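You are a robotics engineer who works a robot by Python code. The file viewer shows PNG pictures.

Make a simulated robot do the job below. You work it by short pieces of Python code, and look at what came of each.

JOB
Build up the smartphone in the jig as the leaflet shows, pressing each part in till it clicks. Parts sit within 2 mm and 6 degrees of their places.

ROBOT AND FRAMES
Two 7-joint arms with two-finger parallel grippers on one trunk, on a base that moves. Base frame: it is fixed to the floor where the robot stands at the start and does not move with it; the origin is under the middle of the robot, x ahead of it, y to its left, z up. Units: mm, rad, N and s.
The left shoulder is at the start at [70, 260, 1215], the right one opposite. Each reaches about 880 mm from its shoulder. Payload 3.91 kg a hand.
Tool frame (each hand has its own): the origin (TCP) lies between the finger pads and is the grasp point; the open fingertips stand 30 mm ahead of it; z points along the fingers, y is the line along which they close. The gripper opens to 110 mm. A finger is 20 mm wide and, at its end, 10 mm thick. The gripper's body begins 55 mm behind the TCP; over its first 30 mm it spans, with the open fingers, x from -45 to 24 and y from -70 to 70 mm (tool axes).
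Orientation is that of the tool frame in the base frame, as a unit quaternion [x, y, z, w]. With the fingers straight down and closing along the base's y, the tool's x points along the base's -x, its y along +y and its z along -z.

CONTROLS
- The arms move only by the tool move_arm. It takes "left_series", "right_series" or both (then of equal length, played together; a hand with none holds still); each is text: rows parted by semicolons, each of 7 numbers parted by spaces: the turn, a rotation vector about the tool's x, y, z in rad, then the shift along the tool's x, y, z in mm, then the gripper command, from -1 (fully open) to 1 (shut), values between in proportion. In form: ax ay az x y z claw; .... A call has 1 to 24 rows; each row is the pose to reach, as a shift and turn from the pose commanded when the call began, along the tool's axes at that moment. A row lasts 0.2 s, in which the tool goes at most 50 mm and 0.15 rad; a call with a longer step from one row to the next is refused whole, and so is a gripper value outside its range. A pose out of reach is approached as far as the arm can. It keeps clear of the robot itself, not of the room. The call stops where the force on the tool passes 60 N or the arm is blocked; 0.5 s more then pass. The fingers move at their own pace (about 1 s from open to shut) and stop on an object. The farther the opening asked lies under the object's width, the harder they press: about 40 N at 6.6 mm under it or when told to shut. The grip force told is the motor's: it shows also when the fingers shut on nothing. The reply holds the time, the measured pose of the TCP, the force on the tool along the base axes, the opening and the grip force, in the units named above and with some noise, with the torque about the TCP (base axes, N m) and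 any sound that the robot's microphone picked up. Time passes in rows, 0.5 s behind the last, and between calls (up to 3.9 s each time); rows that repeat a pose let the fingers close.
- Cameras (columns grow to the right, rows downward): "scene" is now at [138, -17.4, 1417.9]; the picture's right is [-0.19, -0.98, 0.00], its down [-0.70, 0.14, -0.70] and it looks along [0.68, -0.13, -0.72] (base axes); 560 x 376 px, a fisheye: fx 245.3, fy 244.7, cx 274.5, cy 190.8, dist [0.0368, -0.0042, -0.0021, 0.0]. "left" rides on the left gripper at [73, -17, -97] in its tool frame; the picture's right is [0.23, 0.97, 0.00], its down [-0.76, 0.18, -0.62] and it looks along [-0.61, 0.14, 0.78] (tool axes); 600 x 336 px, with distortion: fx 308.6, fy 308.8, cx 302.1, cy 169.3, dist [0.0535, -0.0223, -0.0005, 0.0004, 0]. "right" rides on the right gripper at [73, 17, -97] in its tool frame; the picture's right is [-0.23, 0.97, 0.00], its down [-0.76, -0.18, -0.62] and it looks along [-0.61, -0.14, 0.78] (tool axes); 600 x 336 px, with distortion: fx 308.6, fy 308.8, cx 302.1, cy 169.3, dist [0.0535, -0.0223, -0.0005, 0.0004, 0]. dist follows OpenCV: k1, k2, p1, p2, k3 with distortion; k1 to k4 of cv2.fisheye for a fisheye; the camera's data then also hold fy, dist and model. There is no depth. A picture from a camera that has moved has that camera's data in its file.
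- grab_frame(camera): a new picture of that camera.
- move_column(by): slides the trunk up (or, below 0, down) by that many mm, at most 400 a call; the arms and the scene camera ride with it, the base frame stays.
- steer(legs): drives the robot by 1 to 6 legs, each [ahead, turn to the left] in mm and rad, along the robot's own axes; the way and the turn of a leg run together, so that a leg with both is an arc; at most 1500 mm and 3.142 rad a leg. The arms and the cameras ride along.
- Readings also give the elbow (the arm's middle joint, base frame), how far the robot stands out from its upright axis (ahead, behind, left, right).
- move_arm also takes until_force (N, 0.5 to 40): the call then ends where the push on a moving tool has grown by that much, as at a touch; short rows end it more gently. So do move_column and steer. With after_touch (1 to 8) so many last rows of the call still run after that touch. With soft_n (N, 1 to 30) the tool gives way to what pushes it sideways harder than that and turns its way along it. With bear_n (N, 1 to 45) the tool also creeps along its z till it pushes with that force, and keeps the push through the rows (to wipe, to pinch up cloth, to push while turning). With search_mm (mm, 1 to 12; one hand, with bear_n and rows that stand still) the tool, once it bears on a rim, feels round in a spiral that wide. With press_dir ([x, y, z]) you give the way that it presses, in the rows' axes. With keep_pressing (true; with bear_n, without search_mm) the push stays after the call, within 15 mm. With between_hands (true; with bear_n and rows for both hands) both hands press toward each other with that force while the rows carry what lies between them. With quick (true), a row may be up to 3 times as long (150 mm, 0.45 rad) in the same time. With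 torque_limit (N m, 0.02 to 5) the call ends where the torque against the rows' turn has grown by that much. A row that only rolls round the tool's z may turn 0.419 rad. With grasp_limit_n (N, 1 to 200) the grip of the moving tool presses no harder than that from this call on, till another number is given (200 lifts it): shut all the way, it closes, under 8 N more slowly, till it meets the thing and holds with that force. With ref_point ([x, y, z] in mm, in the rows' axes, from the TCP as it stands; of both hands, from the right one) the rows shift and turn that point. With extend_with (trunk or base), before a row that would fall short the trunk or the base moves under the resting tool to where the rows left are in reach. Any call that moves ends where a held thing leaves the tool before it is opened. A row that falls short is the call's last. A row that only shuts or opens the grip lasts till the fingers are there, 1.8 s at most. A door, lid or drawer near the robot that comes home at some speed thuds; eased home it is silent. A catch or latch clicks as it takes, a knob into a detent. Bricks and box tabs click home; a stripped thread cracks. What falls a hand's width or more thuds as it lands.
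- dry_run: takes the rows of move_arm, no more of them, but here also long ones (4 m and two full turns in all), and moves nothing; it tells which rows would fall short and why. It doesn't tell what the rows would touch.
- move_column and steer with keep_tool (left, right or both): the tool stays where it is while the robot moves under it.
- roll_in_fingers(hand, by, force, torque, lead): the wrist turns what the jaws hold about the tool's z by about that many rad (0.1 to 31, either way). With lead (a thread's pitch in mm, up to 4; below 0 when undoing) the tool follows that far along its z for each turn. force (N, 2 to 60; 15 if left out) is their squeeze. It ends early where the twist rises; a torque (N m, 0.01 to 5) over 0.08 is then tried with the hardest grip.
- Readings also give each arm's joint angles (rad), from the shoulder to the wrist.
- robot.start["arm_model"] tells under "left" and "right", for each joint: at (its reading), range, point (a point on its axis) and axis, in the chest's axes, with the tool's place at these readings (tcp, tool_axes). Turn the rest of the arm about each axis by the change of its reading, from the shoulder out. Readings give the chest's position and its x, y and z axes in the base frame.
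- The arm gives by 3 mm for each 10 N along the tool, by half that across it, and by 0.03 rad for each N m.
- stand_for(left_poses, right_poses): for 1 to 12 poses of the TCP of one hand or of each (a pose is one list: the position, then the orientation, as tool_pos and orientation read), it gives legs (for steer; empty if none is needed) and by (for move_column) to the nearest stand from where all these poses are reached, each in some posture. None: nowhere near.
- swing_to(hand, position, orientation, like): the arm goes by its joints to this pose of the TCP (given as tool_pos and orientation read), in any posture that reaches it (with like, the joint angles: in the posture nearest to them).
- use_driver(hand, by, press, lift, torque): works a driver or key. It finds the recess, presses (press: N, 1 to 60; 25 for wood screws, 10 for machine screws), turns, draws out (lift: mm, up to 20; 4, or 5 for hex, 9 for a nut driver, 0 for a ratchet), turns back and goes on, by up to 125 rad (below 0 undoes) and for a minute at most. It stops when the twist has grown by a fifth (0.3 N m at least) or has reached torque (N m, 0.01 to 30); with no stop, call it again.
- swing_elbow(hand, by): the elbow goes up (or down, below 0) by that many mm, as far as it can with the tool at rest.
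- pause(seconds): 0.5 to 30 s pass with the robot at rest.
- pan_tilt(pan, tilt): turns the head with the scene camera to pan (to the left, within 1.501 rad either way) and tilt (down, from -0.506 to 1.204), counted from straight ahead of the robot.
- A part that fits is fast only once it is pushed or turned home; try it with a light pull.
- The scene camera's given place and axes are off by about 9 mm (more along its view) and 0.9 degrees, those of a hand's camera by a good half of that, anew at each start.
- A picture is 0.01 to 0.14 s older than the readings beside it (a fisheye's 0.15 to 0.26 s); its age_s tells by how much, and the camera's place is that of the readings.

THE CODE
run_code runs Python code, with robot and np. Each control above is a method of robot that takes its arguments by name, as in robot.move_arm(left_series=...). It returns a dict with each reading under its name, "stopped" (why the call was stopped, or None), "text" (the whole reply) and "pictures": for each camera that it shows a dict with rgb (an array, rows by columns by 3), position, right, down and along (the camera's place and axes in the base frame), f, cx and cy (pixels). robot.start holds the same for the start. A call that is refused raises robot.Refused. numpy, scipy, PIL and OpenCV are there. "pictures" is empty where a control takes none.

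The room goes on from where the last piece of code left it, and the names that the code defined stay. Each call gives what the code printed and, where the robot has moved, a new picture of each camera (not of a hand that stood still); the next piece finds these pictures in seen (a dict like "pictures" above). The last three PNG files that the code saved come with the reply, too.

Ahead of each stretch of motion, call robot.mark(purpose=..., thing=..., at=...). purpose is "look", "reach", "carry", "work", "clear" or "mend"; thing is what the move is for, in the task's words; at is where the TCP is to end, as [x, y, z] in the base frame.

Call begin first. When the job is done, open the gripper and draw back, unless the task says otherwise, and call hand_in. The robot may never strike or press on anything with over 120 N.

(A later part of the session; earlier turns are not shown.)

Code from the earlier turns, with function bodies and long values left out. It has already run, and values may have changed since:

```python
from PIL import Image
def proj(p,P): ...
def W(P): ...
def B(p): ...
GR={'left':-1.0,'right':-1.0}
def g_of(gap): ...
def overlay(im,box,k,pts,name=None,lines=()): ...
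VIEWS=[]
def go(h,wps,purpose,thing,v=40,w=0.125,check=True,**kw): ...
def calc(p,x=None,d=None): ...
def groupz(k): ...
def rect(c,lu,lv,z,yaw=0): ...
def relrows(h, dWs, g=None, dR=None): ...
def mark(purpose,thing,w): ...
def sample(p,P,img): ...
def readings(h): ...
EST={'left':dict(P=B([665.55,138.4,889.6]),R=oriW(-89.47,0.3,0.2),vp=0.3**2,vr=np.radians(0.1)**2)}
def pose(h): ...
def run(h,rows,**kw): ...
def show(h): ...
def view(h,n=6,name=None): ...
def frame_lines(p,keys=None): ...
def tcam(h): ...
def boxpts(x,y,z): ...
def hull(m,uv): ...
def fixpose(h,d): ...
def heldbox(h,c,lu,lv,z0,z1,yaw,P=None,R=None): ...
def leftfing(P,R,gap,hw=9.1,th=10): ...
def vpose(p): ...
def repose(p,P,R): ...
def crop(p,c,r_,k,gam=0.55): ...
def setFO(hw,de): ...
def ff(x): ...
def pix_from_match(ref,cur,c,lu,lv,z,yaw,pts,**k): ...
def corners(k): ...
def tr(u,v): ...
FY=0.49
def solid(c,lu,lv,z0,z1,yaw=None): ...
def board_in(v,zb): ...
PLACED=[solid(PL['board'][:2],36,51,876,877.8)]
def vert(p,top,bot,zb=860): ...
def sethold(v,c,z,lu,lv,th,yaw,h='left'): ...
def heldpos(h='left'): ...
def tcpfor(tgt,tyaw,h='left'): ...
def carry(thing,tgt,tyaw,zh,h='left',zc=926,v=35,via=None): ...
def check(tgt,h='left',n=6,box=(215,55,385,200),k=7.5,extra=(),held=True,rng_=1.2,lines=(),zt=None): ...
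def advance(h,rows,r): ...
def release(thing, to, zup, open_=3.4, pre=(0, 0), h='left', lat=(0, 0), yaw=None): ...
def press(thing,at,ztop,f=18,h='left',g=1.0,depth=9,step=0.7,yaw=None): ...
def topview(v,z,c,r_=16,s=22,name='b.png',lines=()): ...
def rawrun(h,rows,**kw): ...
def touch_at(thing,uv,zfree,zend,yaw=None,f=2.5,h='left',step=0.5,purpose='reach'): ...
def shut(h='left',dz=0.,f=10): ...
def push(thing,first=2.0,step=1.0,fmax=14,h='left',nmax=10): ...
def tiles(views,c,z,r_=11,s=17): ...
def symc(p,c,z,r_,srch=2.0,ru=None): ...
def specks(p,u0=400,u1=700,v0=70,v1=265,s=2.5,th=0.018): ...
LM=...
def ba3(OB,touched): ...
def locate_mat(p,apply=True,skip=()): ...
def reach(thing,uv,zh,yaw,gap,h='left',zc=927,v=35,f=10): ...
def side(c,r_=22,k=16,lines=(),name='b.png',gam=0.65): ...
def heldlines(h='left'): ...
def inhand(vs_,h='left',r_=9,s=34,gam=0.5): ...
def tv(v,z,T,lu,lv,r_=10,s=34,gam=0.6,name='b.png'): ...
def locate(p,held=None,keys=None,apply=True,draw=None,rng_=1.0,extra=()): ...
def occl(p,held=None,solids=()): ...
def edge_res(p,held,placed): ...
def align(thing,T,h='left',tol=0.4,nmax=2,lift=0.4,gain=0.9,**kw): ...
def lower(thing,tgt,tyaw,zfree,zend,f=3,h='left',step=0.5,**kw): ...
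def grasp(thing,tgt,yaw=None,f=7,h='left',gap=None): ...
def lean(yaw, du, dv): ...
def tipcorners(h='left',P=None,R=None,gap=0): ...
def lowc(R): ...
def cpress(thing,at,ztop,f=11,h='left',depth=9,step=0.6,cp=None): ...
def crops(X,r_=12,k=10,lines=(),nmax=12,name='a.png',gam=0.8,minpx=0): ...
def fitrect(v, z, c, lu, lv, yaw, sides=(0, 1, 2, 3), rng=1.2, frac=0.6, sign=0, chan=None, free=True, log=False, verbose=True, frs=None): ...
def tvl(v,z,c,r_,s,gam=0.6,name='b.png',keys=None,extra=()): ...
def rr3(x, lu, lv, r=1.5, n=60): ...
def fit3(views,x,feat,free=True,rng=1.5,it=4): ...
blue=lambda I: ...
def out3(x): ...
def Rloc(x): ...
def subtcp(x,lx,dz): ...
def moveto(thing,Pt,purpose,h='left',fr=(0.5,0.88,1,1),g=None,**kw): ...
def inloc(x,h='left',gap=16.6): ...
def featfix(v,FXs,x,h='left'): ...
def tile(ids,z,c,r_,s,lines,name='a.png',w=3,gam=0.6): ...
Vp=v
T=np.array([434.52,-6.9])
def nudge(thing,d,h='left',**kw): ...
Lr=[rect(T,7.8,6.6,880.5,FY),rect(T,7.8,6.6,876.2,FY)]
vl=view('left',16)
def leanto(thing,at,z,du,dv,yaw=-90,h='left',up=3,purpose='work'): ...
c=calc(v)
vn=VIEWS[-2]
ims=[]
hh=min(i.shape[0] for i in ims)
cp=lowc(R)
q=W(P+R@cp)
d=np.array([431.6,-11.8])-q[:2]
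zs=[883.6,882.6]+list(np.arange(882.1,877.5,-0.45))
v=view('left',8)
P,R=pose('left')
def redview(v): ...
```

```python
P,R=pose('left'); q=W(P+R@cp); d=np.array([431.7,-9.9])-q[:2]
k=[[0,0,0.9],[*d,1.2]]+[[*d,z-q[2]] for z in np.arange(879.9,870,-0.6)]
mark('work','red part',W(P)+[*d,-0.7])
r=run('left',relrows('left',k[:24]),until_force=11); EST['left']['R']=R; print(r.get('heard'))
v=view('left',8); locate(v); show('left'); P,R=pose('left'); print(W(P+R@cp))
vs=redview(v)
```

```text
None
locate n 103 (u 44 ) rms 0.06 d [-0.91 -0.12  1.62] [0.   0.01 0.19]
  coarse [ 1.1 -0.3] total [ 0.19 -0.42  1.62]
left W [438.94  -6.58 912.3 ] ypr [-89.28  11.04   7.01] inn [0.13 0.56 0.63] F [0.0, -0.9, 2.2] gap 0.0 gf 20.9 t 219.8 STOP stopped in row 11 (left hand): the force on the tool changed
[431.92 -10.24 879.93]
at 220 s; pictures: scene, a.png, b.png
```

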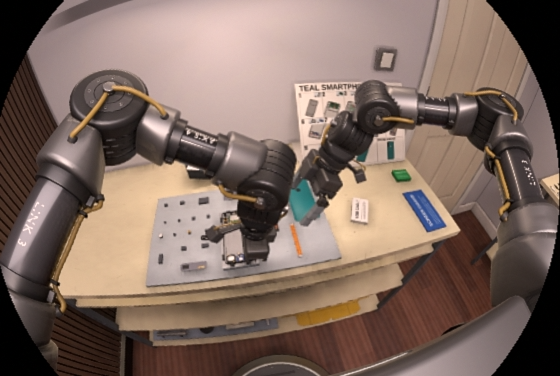

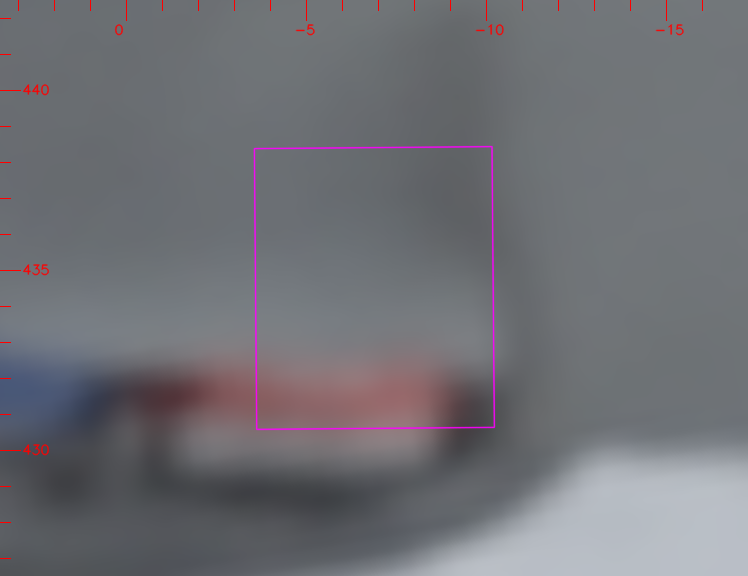

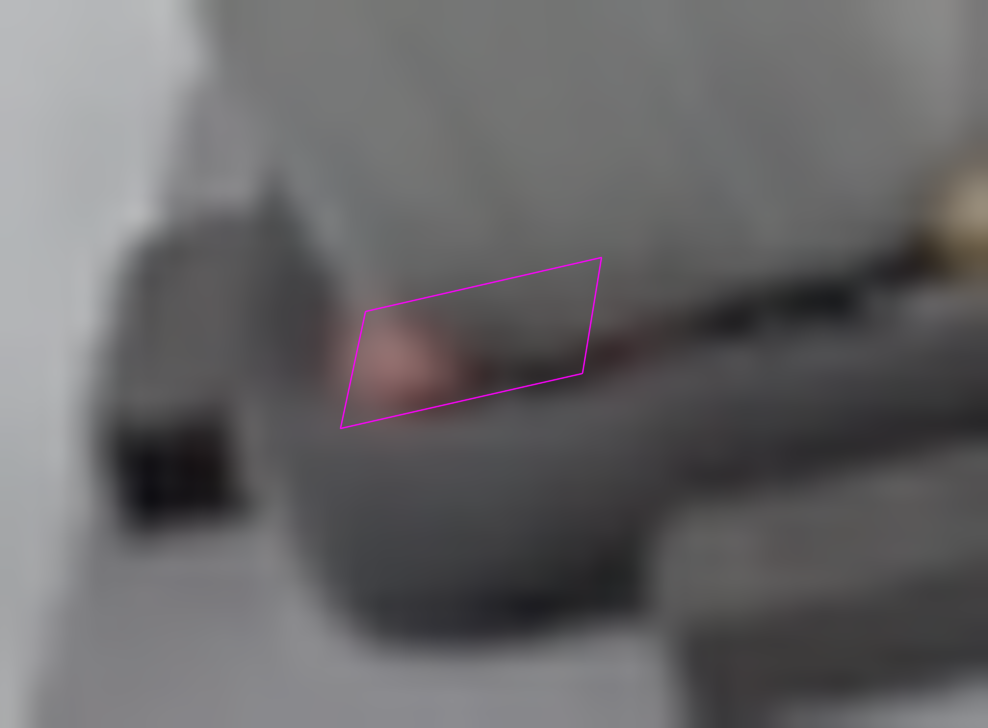

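```python
P,R=pose('left'); mark('mend','red part',W(P)+[-0.8,-1.4,-0.5])
r=run('left',relrows('left',[[-0.27,-0.47,-0.15],[-0.54,-0.94,-0.3],[-0.8,-1.4,-0.45]])); EST['left']['R']=R; print(r.get('heard'))
v=view('left',8); locate(v); show('left'); P,R=pose('left'); print(W(P+R@cp))
vs=redview(v)
```

```text
None
locate n 95 (u 37 ) rms 0.04 d [-0.31 -0.04  0.59] [ 0.04 -0.05  0.02]
  coarse [0.6 0.9] total [0.29 0.86 0.59]
left W [438.44  -6.63 912.34] ypr [-89.25  11.07   7.06] inn [ 0.06  2.86 -0.6 ] F [1.6, 0.3, 2.3] gap 0.0 gf 20.7 t 220.5 
[431.45 -10.27 879.96]
at 221 s; pictures: scene, a.png, b.png
```

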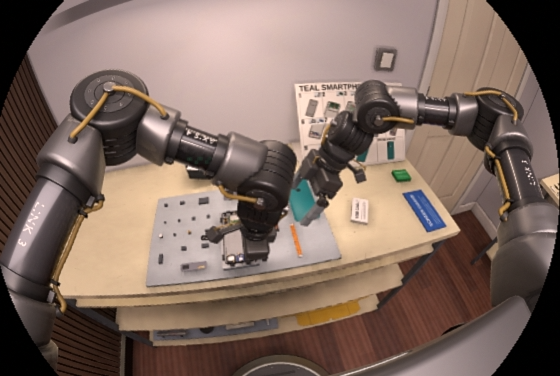

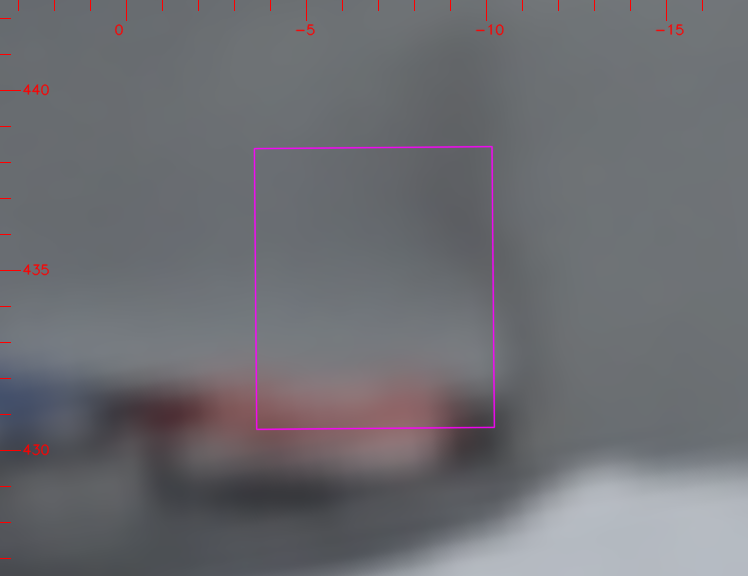

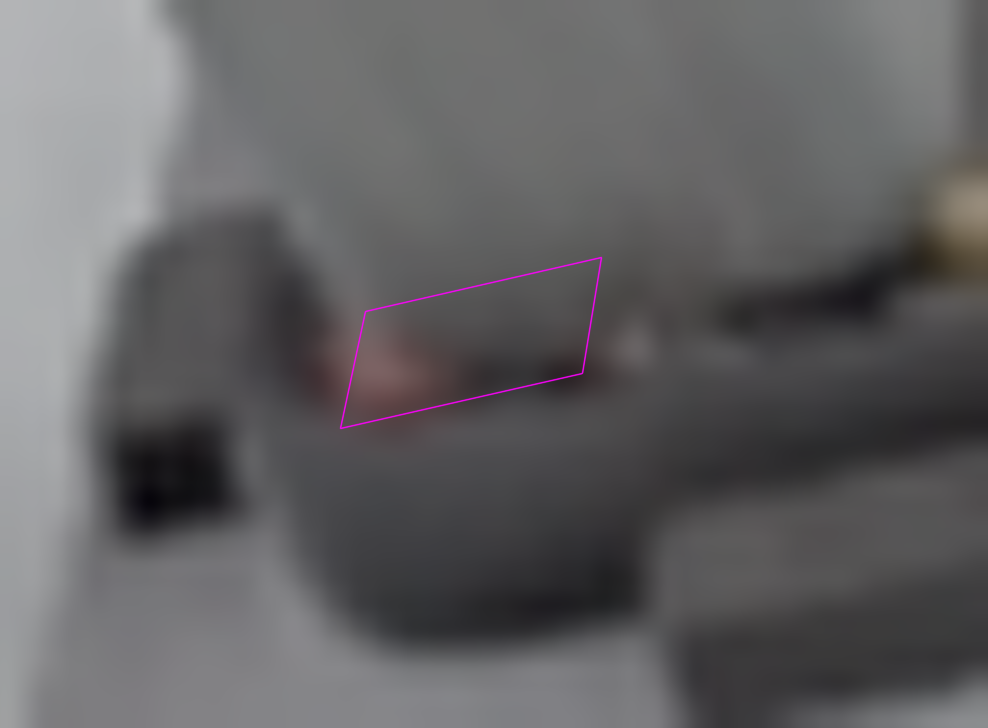

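```python
P,R=pose('left'); mark('mend','red part',W(P)+[-0.2,-1.1,0])
r=run('left',relrows('left',[[-0.07,-0.37,0],[-0.14,-0.74,0],[-0.2,-1.1,0]])); EST['left']['R']=R; print(r.get('heard'))
v=view('left',8); locate(v); show('left'); P,R=pose('left'); print(W(P+R@cp))
vs=redview(v)
```

```text
None
locate n 95 (u 35 ) rms 0.04 d [ 0.34 -0.16 -0.06] [ 0.02 -0.01  0.02]
  coarse [-0.6 -0.2] total [-0.26 -0.36 -0.06]
left W [438.12  -8.06 911.99] ypr [-89.23  11.09   7.06] inn [ 0.84  0.19 -1.72] F [1.1, 0.4, 3.3] gap 0.0 gf 20.5 t 221.3 
[431.14 -11.7  879.61]
at 221 s; pictures: scene, a.png, b.png
```

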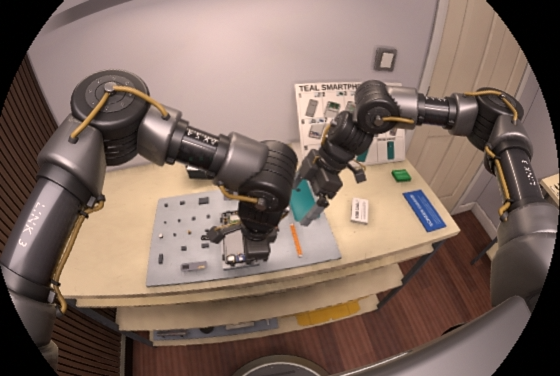

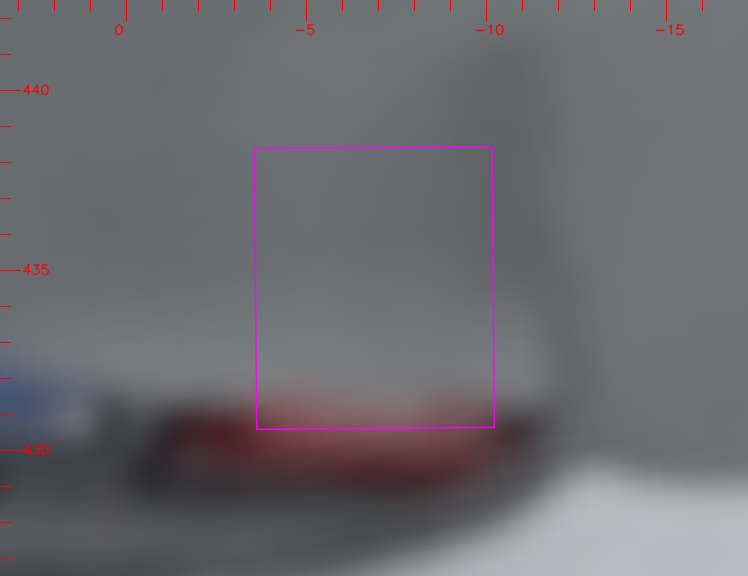

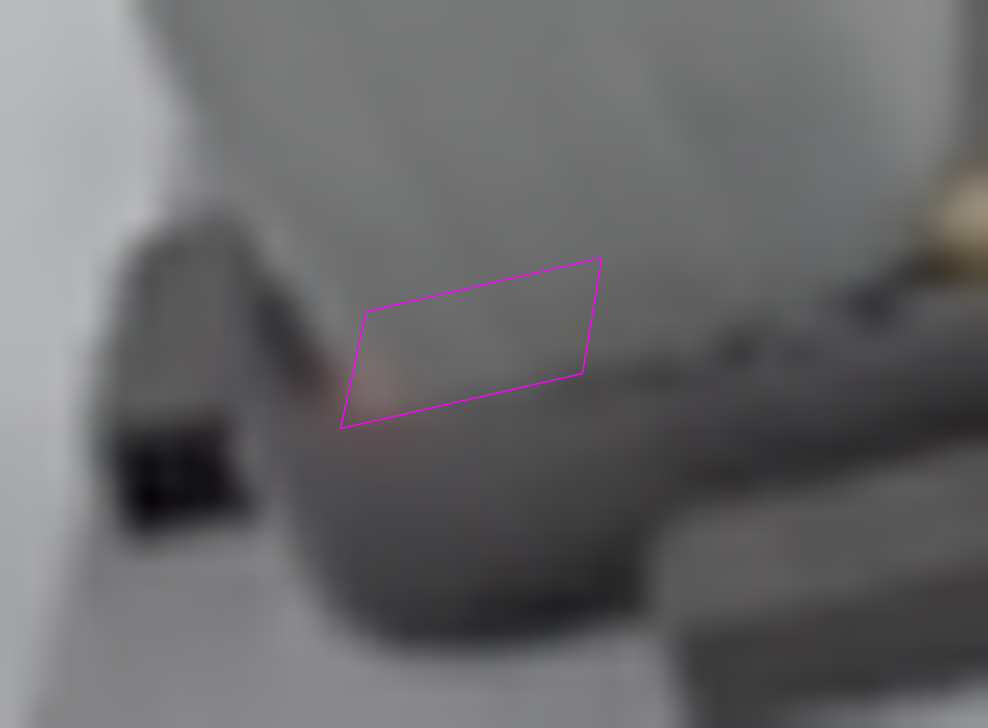

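```python
P,R=pose('left'); mark('work','red part',W(P)+[0,0,-1])
r=run('left',relrows('left',[[0.1,0.15,-z] for z in np.arange(0.5,9,0.5)]),until_force=9); EST['left']['R']=R; print(r.get('heard'))
v=view('left',8); locate(v); show('left'); P,R=pose('left'); print(W(P+R@cp))
vs=redview(v)
```

```text
None
locate n 96 (u 36 ) rms 0.06 d [-0.39  0.06  0.99] [-0.    0.04 -0.01]
  coarse [-0.  -1.2] total [-0.39 -1.14  0.99]
left W [437.71  -9.11 911.34] ypr [-89.24  11.09   7.02] inn [-0.63 -0.31  0.8 ] F [0.0, -0.2, 1.5] gap 0.0 gf 20.6 t 223.9 STOP stopped in row 10 (left hand): the force on the tool changed
[430.71 -12.75 878.96]
at 224 s; pictures: scene, a.png, b.png
```

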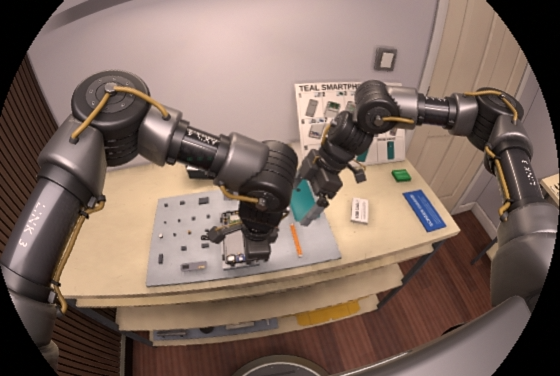

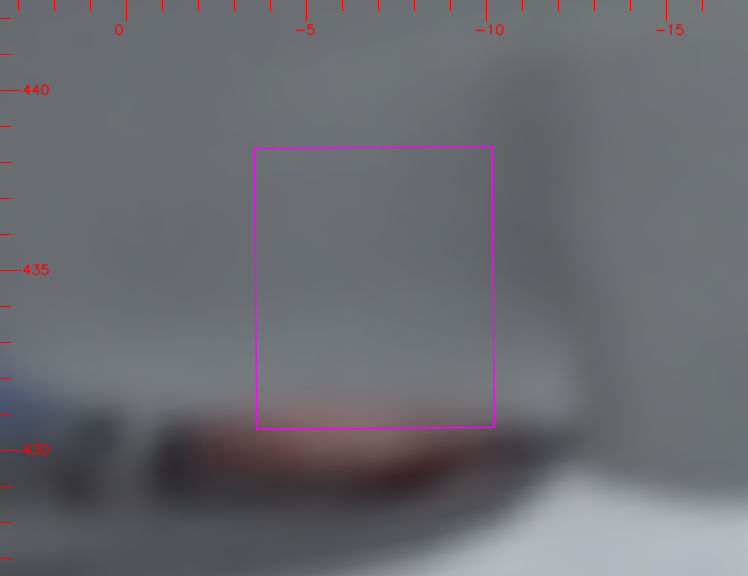

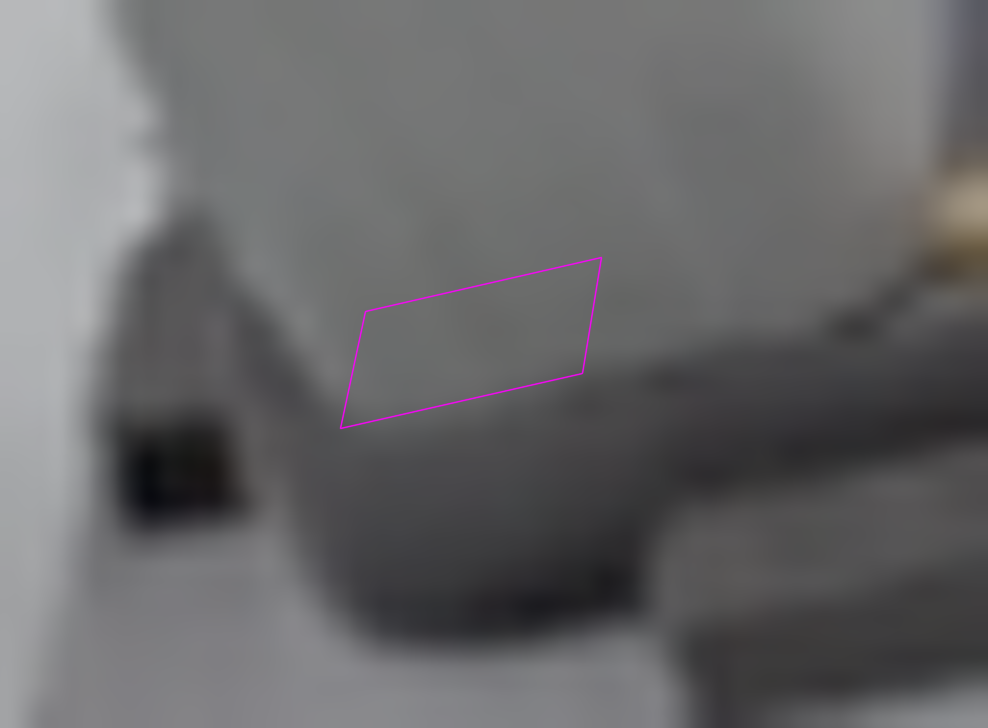

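```python
P,R=pose('left'); mark('mend','red part',W(P)+[7,2.5,7])
r=run('left',relrows('left',[[0,0,2],[0.3,0.2,5],[3.5,1.4,7],[7,2.5,7]])); EST['left']['R']=R; print(r.get('heard'))
v=view('left',12); locate(v); show('left'); P,R=pose('left'); print(W(P+R@cp))
vs=redview(v); vr1=v
x=fitrect(v,880.5,T,5.7,3.3,0,sign=1,chan=(0,.5,.5),frac=0.5,rng=1.4)
```

```text
None
locate n 87 (u 32 ) rms 0.03 d [ 0.41 -0.11 -0.63] [0.   0.01 0.02]
  coarse [-0.   1.1] total [ 0.41  0.99 -0.63]
left W [445.18  -5.13 917.53] ypr [-89.23  11.09   7.02] inn [ 0.28  2.41 -0.89] F [-0.9, 0.4, -0.3] gap 0.0 gf 20.9 t 225.0 
[438.17  -8.77 885.15]
rect c [434.52  -6.9 ] yaw -2.13 size [6.14 3.38] n [4 4 4 4] rms 0.02
at 225 s; pictures: scene, left, a.png, b.png
```

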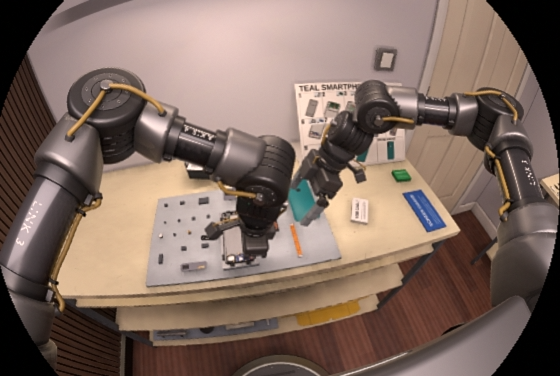

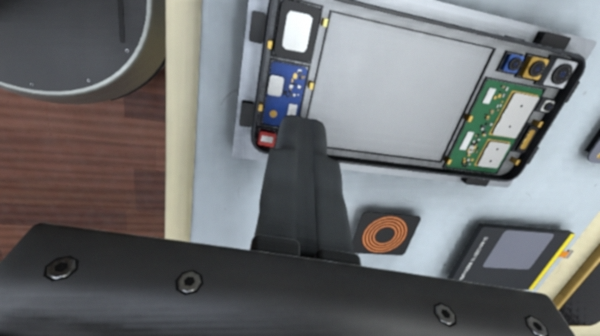

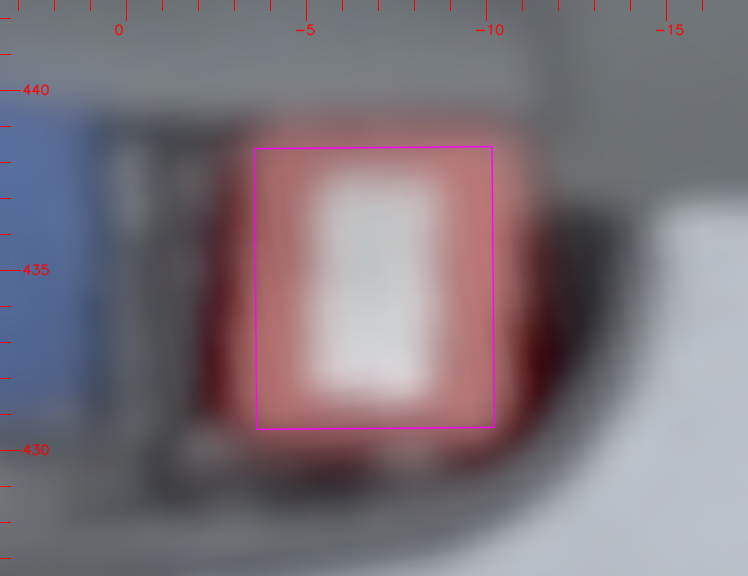

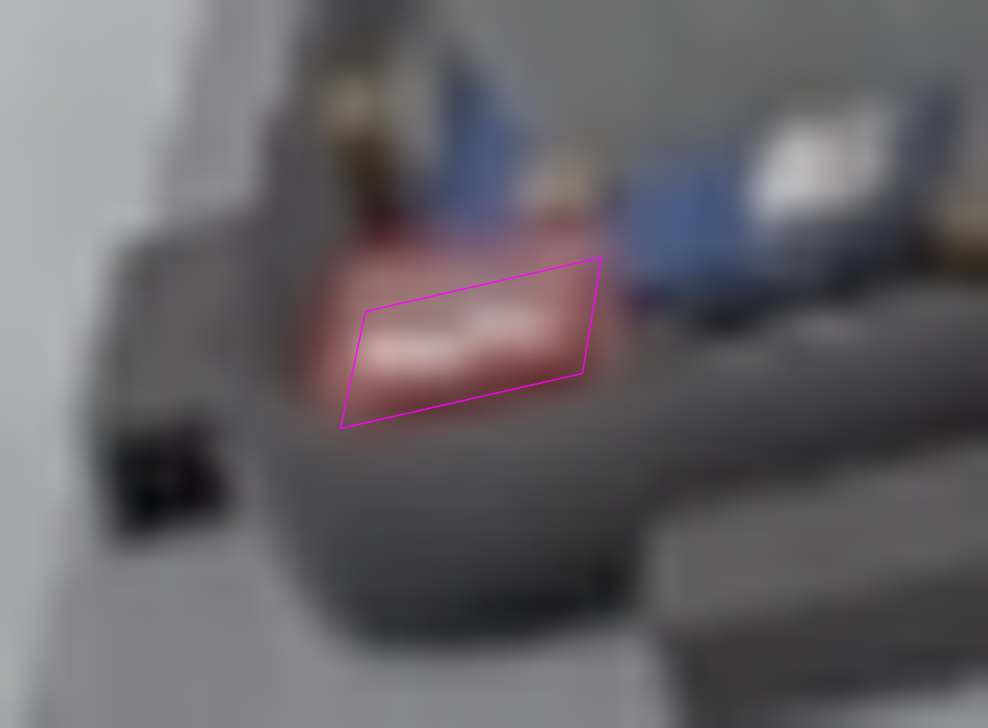

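```python
P,R=pose('left'); q=W(P+R@cp); d=np.array([431.8,-9.2])-q[:2]; dz=881.8-q[2]
mark('work','red part',W(P)+[*d,-5.5])
r=run('left',relrows('left',[[*(d*.45),0],[*(d*.9),dz*.25],[*d,dz*.7],[*d,dz]])); EST['left']['R']=R
v=view('left',8); locate(v); show('left'); P,R=pose('left'); print(W(P+R@cp))
vs=redview(v)
```

```text
locate n 94 (u 34 ) rms 0.04 d [-0.44  0.05  0.82] [ 0.01 -0.04 -0.  ]
  coarse [ 0.4 -1. ] total [-0.04 -0.95  0.82]
left W [438.74  -6.27 915.  ] ypr [-89.22  11.11   7.06] inn [-0.11  1.24  0.02] F [-0.1, -0.4, 0.3] gap 0.0 gf 20.4 t 225.9 
[431.76  -9.9  882.62]
at 226 s; pictures: scene, left, a.png, b.png
```

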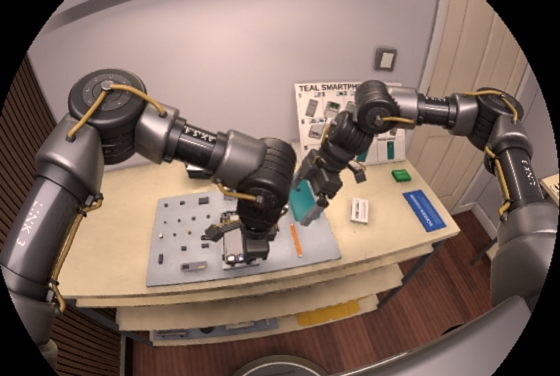

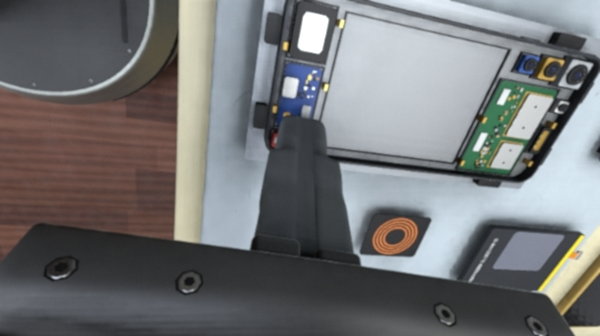

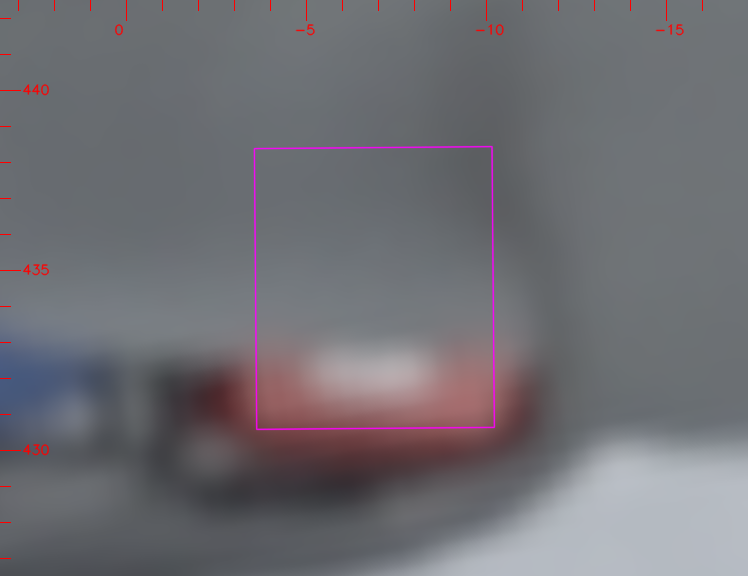

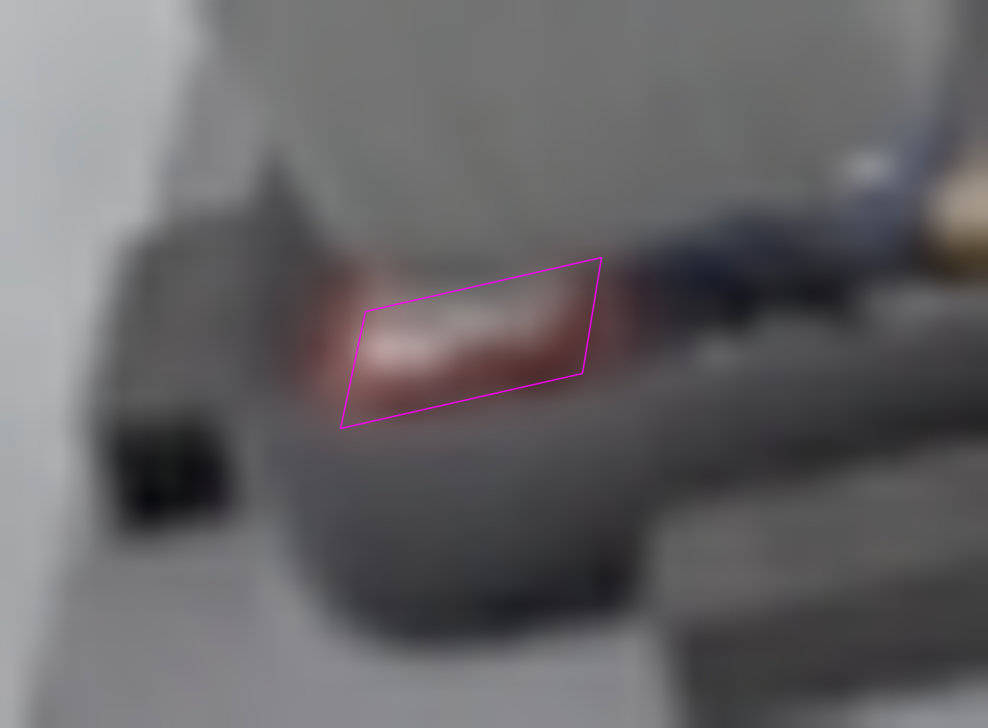

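```python
r=cpress('red part',(431.75,-9.6),879.6,f=12,depth=10)
v=view('left',8); locate(v); show('left'); P,R=pose('left'); print(W(P+R@cp))
vs=redview(v)
```

```text
>> heard: snap
left W [439.04  -5.92 910.88] ypr [-89.22  11.11   7.06] inn [1.55 0.3  1.06] F [-0.3, -0.7, 2.3] gap 0.0 gf 20.7 t 229.0 STOP stopped in row 13 (left hand): the force on the tool changed
heard snap torque None
locate n 100 (u 42 ) rms 0.06 d [-0.4   0.01  0.88] [ 0.    0.02 -0.03]
  coarse [ 0.3 -0.8] total [-0.1  -0.79  0.88]
left W [438.93  -6.71 911.76] ypr [-89.25  11.11   7.04] inn [1.55 0.3  1.06] F [-0.3, -0.7, 2.3] gap 0.0 gf 20.7 t 229.0 STOP stopped in row 13 (left hand): the force on the tool changed
[431.94 -10.33 879.37]
at 229 s; pictures: scene, left, a.png, b.png
```

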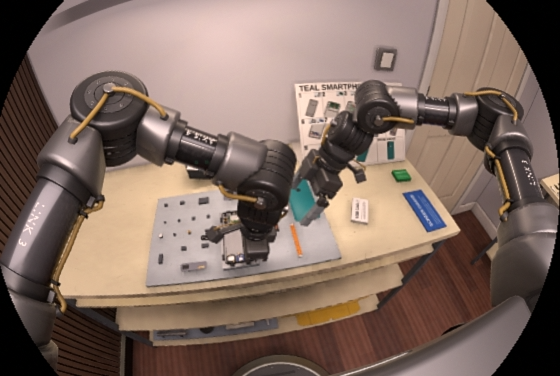

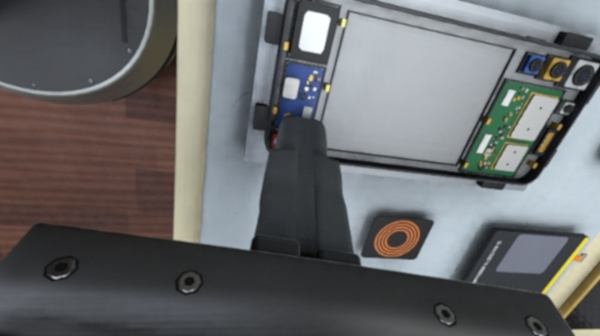

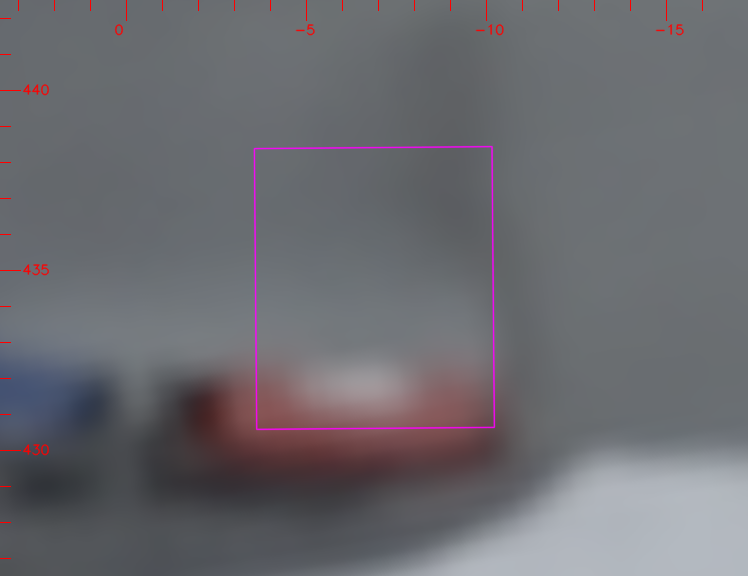

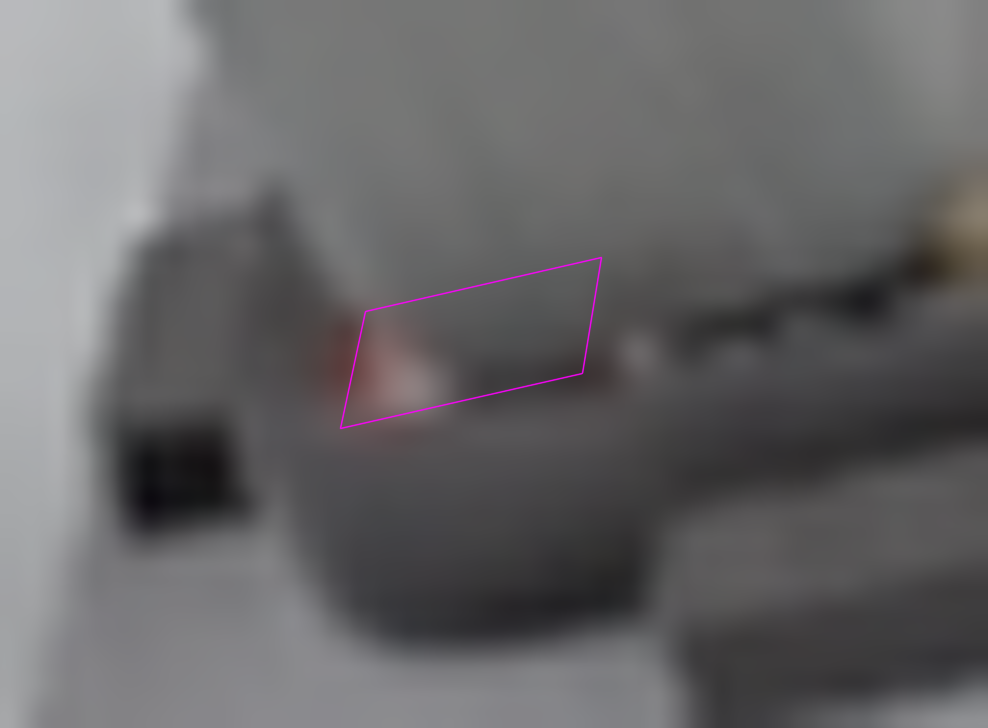

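```python
PLACED[-1]=solid(T,8,7,876,880.2); EST['left']['vp']=.3**2
reach('motor',(547.66,159.18+4.5),907,-89.5,17,f=7)
v=view('left',8,'mo1'); locate_mat(v); show('left'); Vp=v
print(symc(v,(547.66,159.18),870.1,3.0))
_=tv(v,870.1,(547.66,159.18),7.8,7.8,gam=0.8)
o=crops((547.66,159.18,870.1),r_=15,k=10,nmax=8,name='a.png')
```

```text
left W [546.87 164.12 906.1 ] ypr [-89.6   -0.24  -0.07] inn [-1.12  0.63 -1.29] F [-0.5, 0.5, 0.0] gap 16.7 gf 0.1 t 231.4 
mat fix: dust 6 marks 1 rms 0.22 d [ 0.02  0.94 -0.61] [-0.   -0.02  0.14] sd [0.12 0.1  0.15]
left W [546.89 165.06 905.49] ypr [-89.46  -0.25  -0.05] inn [-1.12  0.63 -1.29] F [-0.5, 0.5, 0.0] gap 16.7 gf 0.1 t 231.4 
(array([547.53, 158.97]), np.float64(0.0038047367706894875), array([297.97, 139.15]))
at 231 s; pictures: scene, left, b.png, a.png
```

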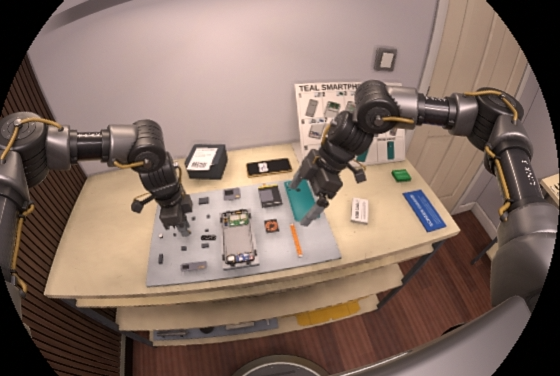

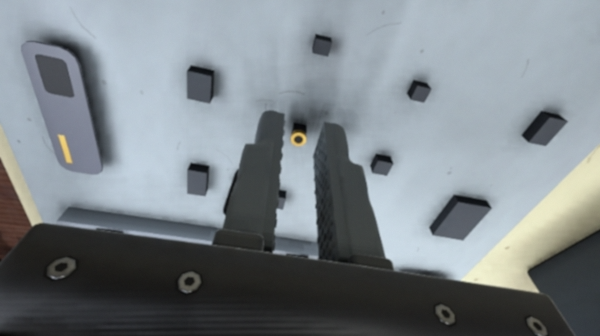

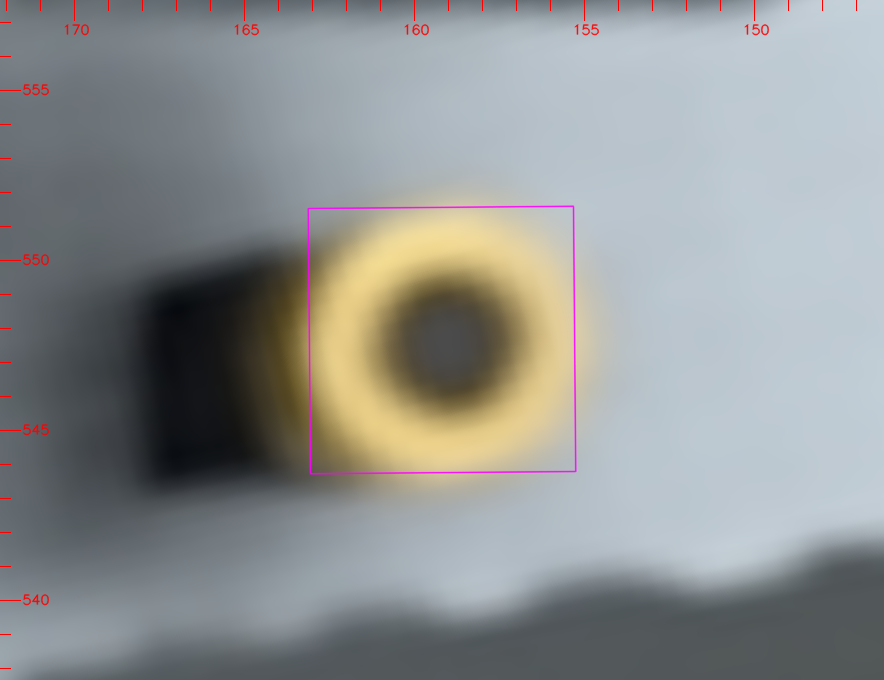

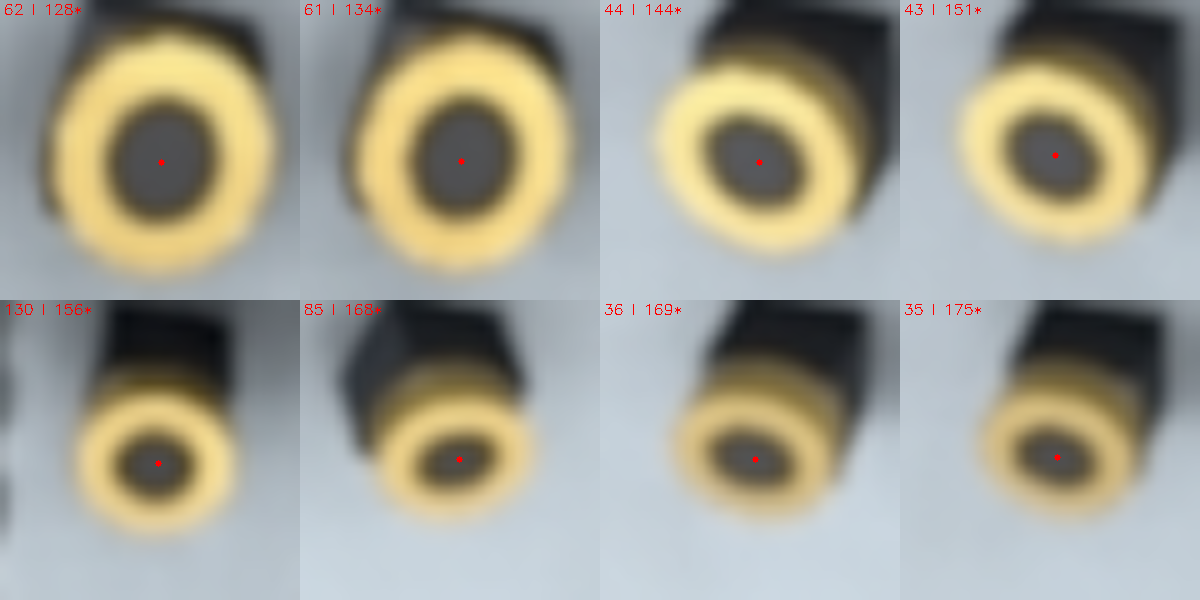

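```python
LM.pop('motor',None)
moveto('motor',B([547.55,159.0+4.2,898.2]),'reach',g=[GR['left'],g_of(15),g_of(13),g_of(13)])
v=view('left',8,'mo2'); locate_mat(v); show('left'); Vp=v
print(symc(v,(547.66,159.18),870.1,2.8))
_=tv(v,870.1,(547.6,159.0),8.1,8.1,gam=0.8)
```

```text
left W [547.67 163.22 898.19] ypr [-89.49  -0.27  -0.07] inn [ 0.56  0.08 -0.06] F [0.3, 0.3, 0.9] gap 12.1 gf 0.2 t 232.8 
mat fix: dust 6 marks 0 rms 0.20 d [ 0.01  0.08 -0.42] [0.01 0.01 0.05] sd [0.11 0.09 0.14]
left W [547.68 163.3  897.77] ypr [-89.45  -0.26  -0.08] inn [ 0.56  0.08 -0.06] F [0.3, 0.3, 0.9] gap 12.1 gf 0.2 t 232.8 
(array([547.48, 159.  ]), np.float64(0.0038742185570299625), array([296.98, 144.61]))
at 233 s; pictures: scene, left, b.png
```

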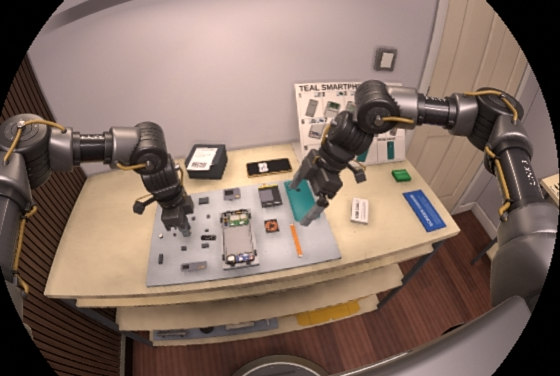

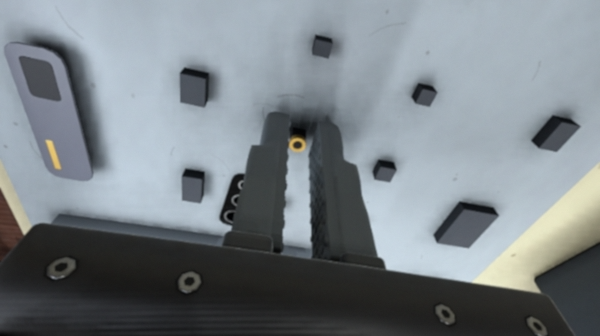

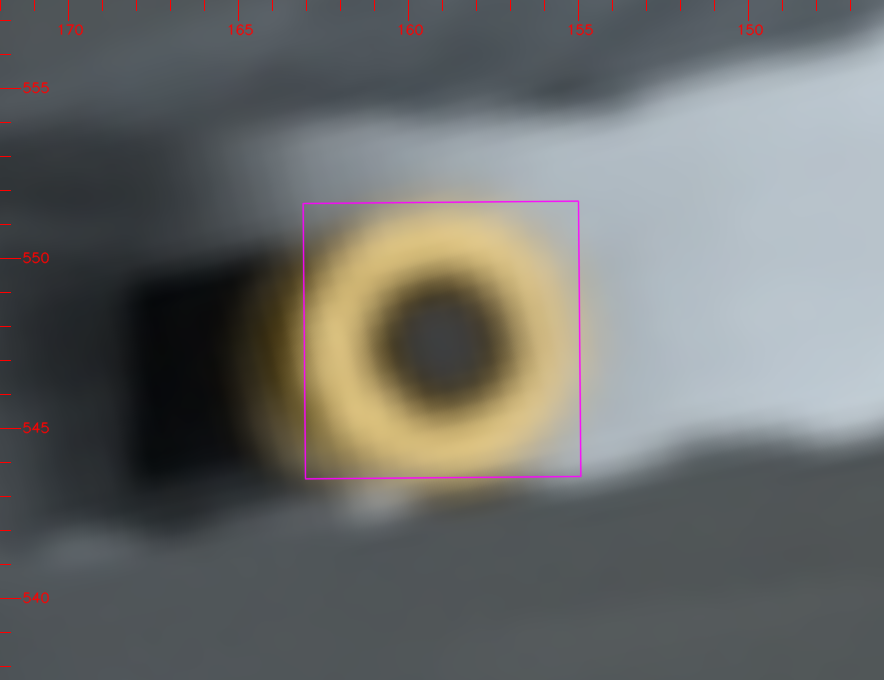

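```python
mark('reach','motor',W(pose('left')[0]))
run('left',relrows('left',[[0,0,0],[0,0,0]],g=[g_of(6.3)]*2),grasp_limit_n=7)
v=view('left',8,'mo3'); locate_mat(v); show('left'); Vg=v
v_=dict(v); v_.pop('gap'); print(symc(v_,(547.5,159.0),870.1,2.4))
_=tv(v,870.1,(547.6,159.0),8.1,8.1,gam=0.7)
```

```text
mat fix: dust 6 marks 0 rms 0.18 d [ 0.38 -0.16  0.55] [0.   0.01 0.03] sd [0.11 0.09 0.14]
left W [548.17 163.19 898.4 ] ypr [-89.44  -0.27  -0.11] inn [0.63 0.29 0.43] F [0.6, 0.9, 0.5] gap 7.2 gf 11.8 t 233.9 
(array([549.26, 158.01]), np.float64(0.09847769141197205), array([299.19, 145.86]))
at 234 s; pictures: scene, left, b.png
```

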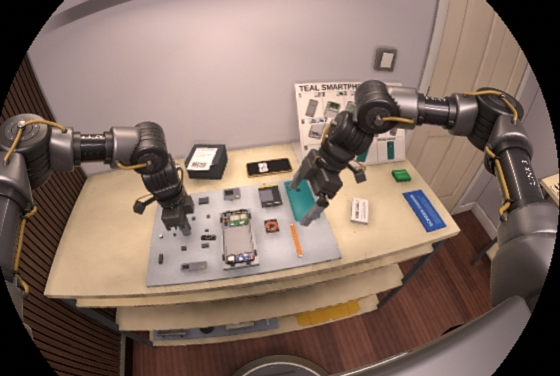

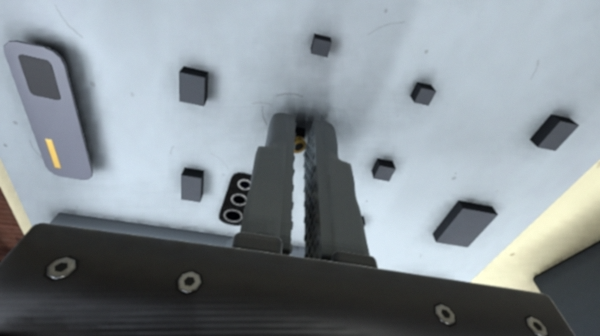

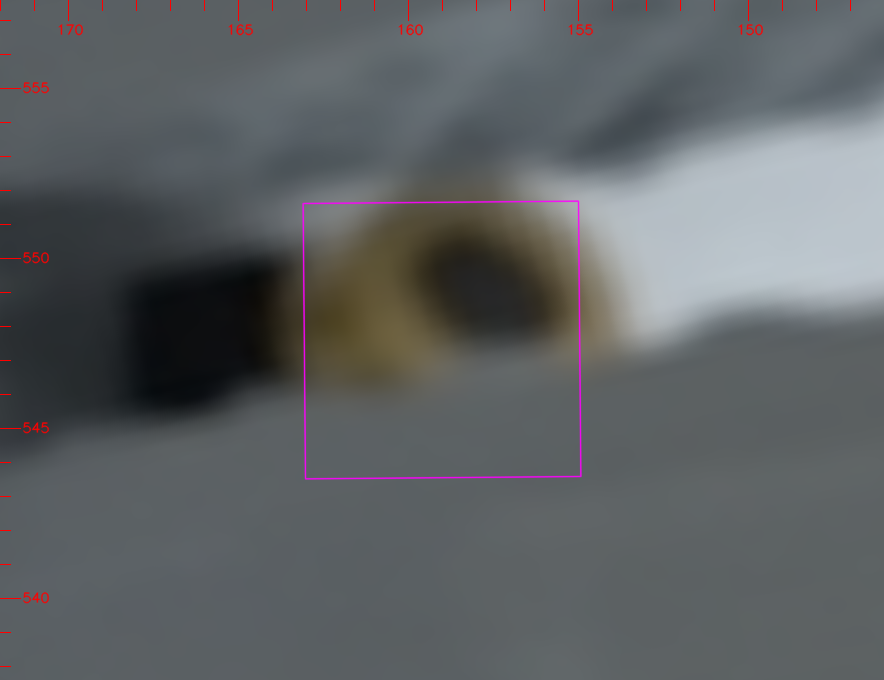

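```python
sethold(Vg,(548.17,159.0),872.1,8.1,8.1,3.1,0.5)
T=np.array([445.08,-7.42])
carry('motor',T+[0,0.5],FY,916,zc=927)
v=check(T,box=(230,70,370,185),k=8.5)
hp,hy=heldpos()
def circ(c,r,z): a=np.linspace(0,2*np.pi,25); return np.c_[c[0]+r*np.cos(a),c[1]+r*np.sin(a),np.full(25,z)]
vs=side([445,-7,886],r_=16,k=22,lines=[circ(hp,4.05,hp[2]),circ(hp,2.2,hp[2]),circ(hp,4.05,hp[2]-3.1)[6:19][::-1]*[1,-1,1]+[0,2*hp[1],0],rect((434.52,-6.9),5.7,3.3,879.7,FY)])
inhand([Vg,v])
```

```text
in hand [-4.07  0.01 26.32] rel yaw 89.94
left W [445.17  -2.69 915.18] ypr [-89.49   0.01  -0.02] inn [ 0.22  0.24 -1.24] F [0.1, -0.8, -0.7] gap 6.7 gf 32.9 t 235.9 
locate n 101 (u 39 ) rms 0.10 d [ 0.36 -0.44 -0.08] [ 0.04 -0.01  0.28]
  coarse [-0.5 -0.8] total [-0.14 -1.24 -0.08]
left W [445.03  -3.93 915.1 ] ypr [-89.22   0.05  -0.01] inn [ 0.22  0.24 -1.24] F [0.1, -0.8, -0.7] gap 6.7 gf 32.9 t 235.9 
held [445.1   -7.97 888.78] yaw 0.73 err [ 0.02 -0.55]
at 236 s; pictures: scene, left, a.png, b.png, c.png
```

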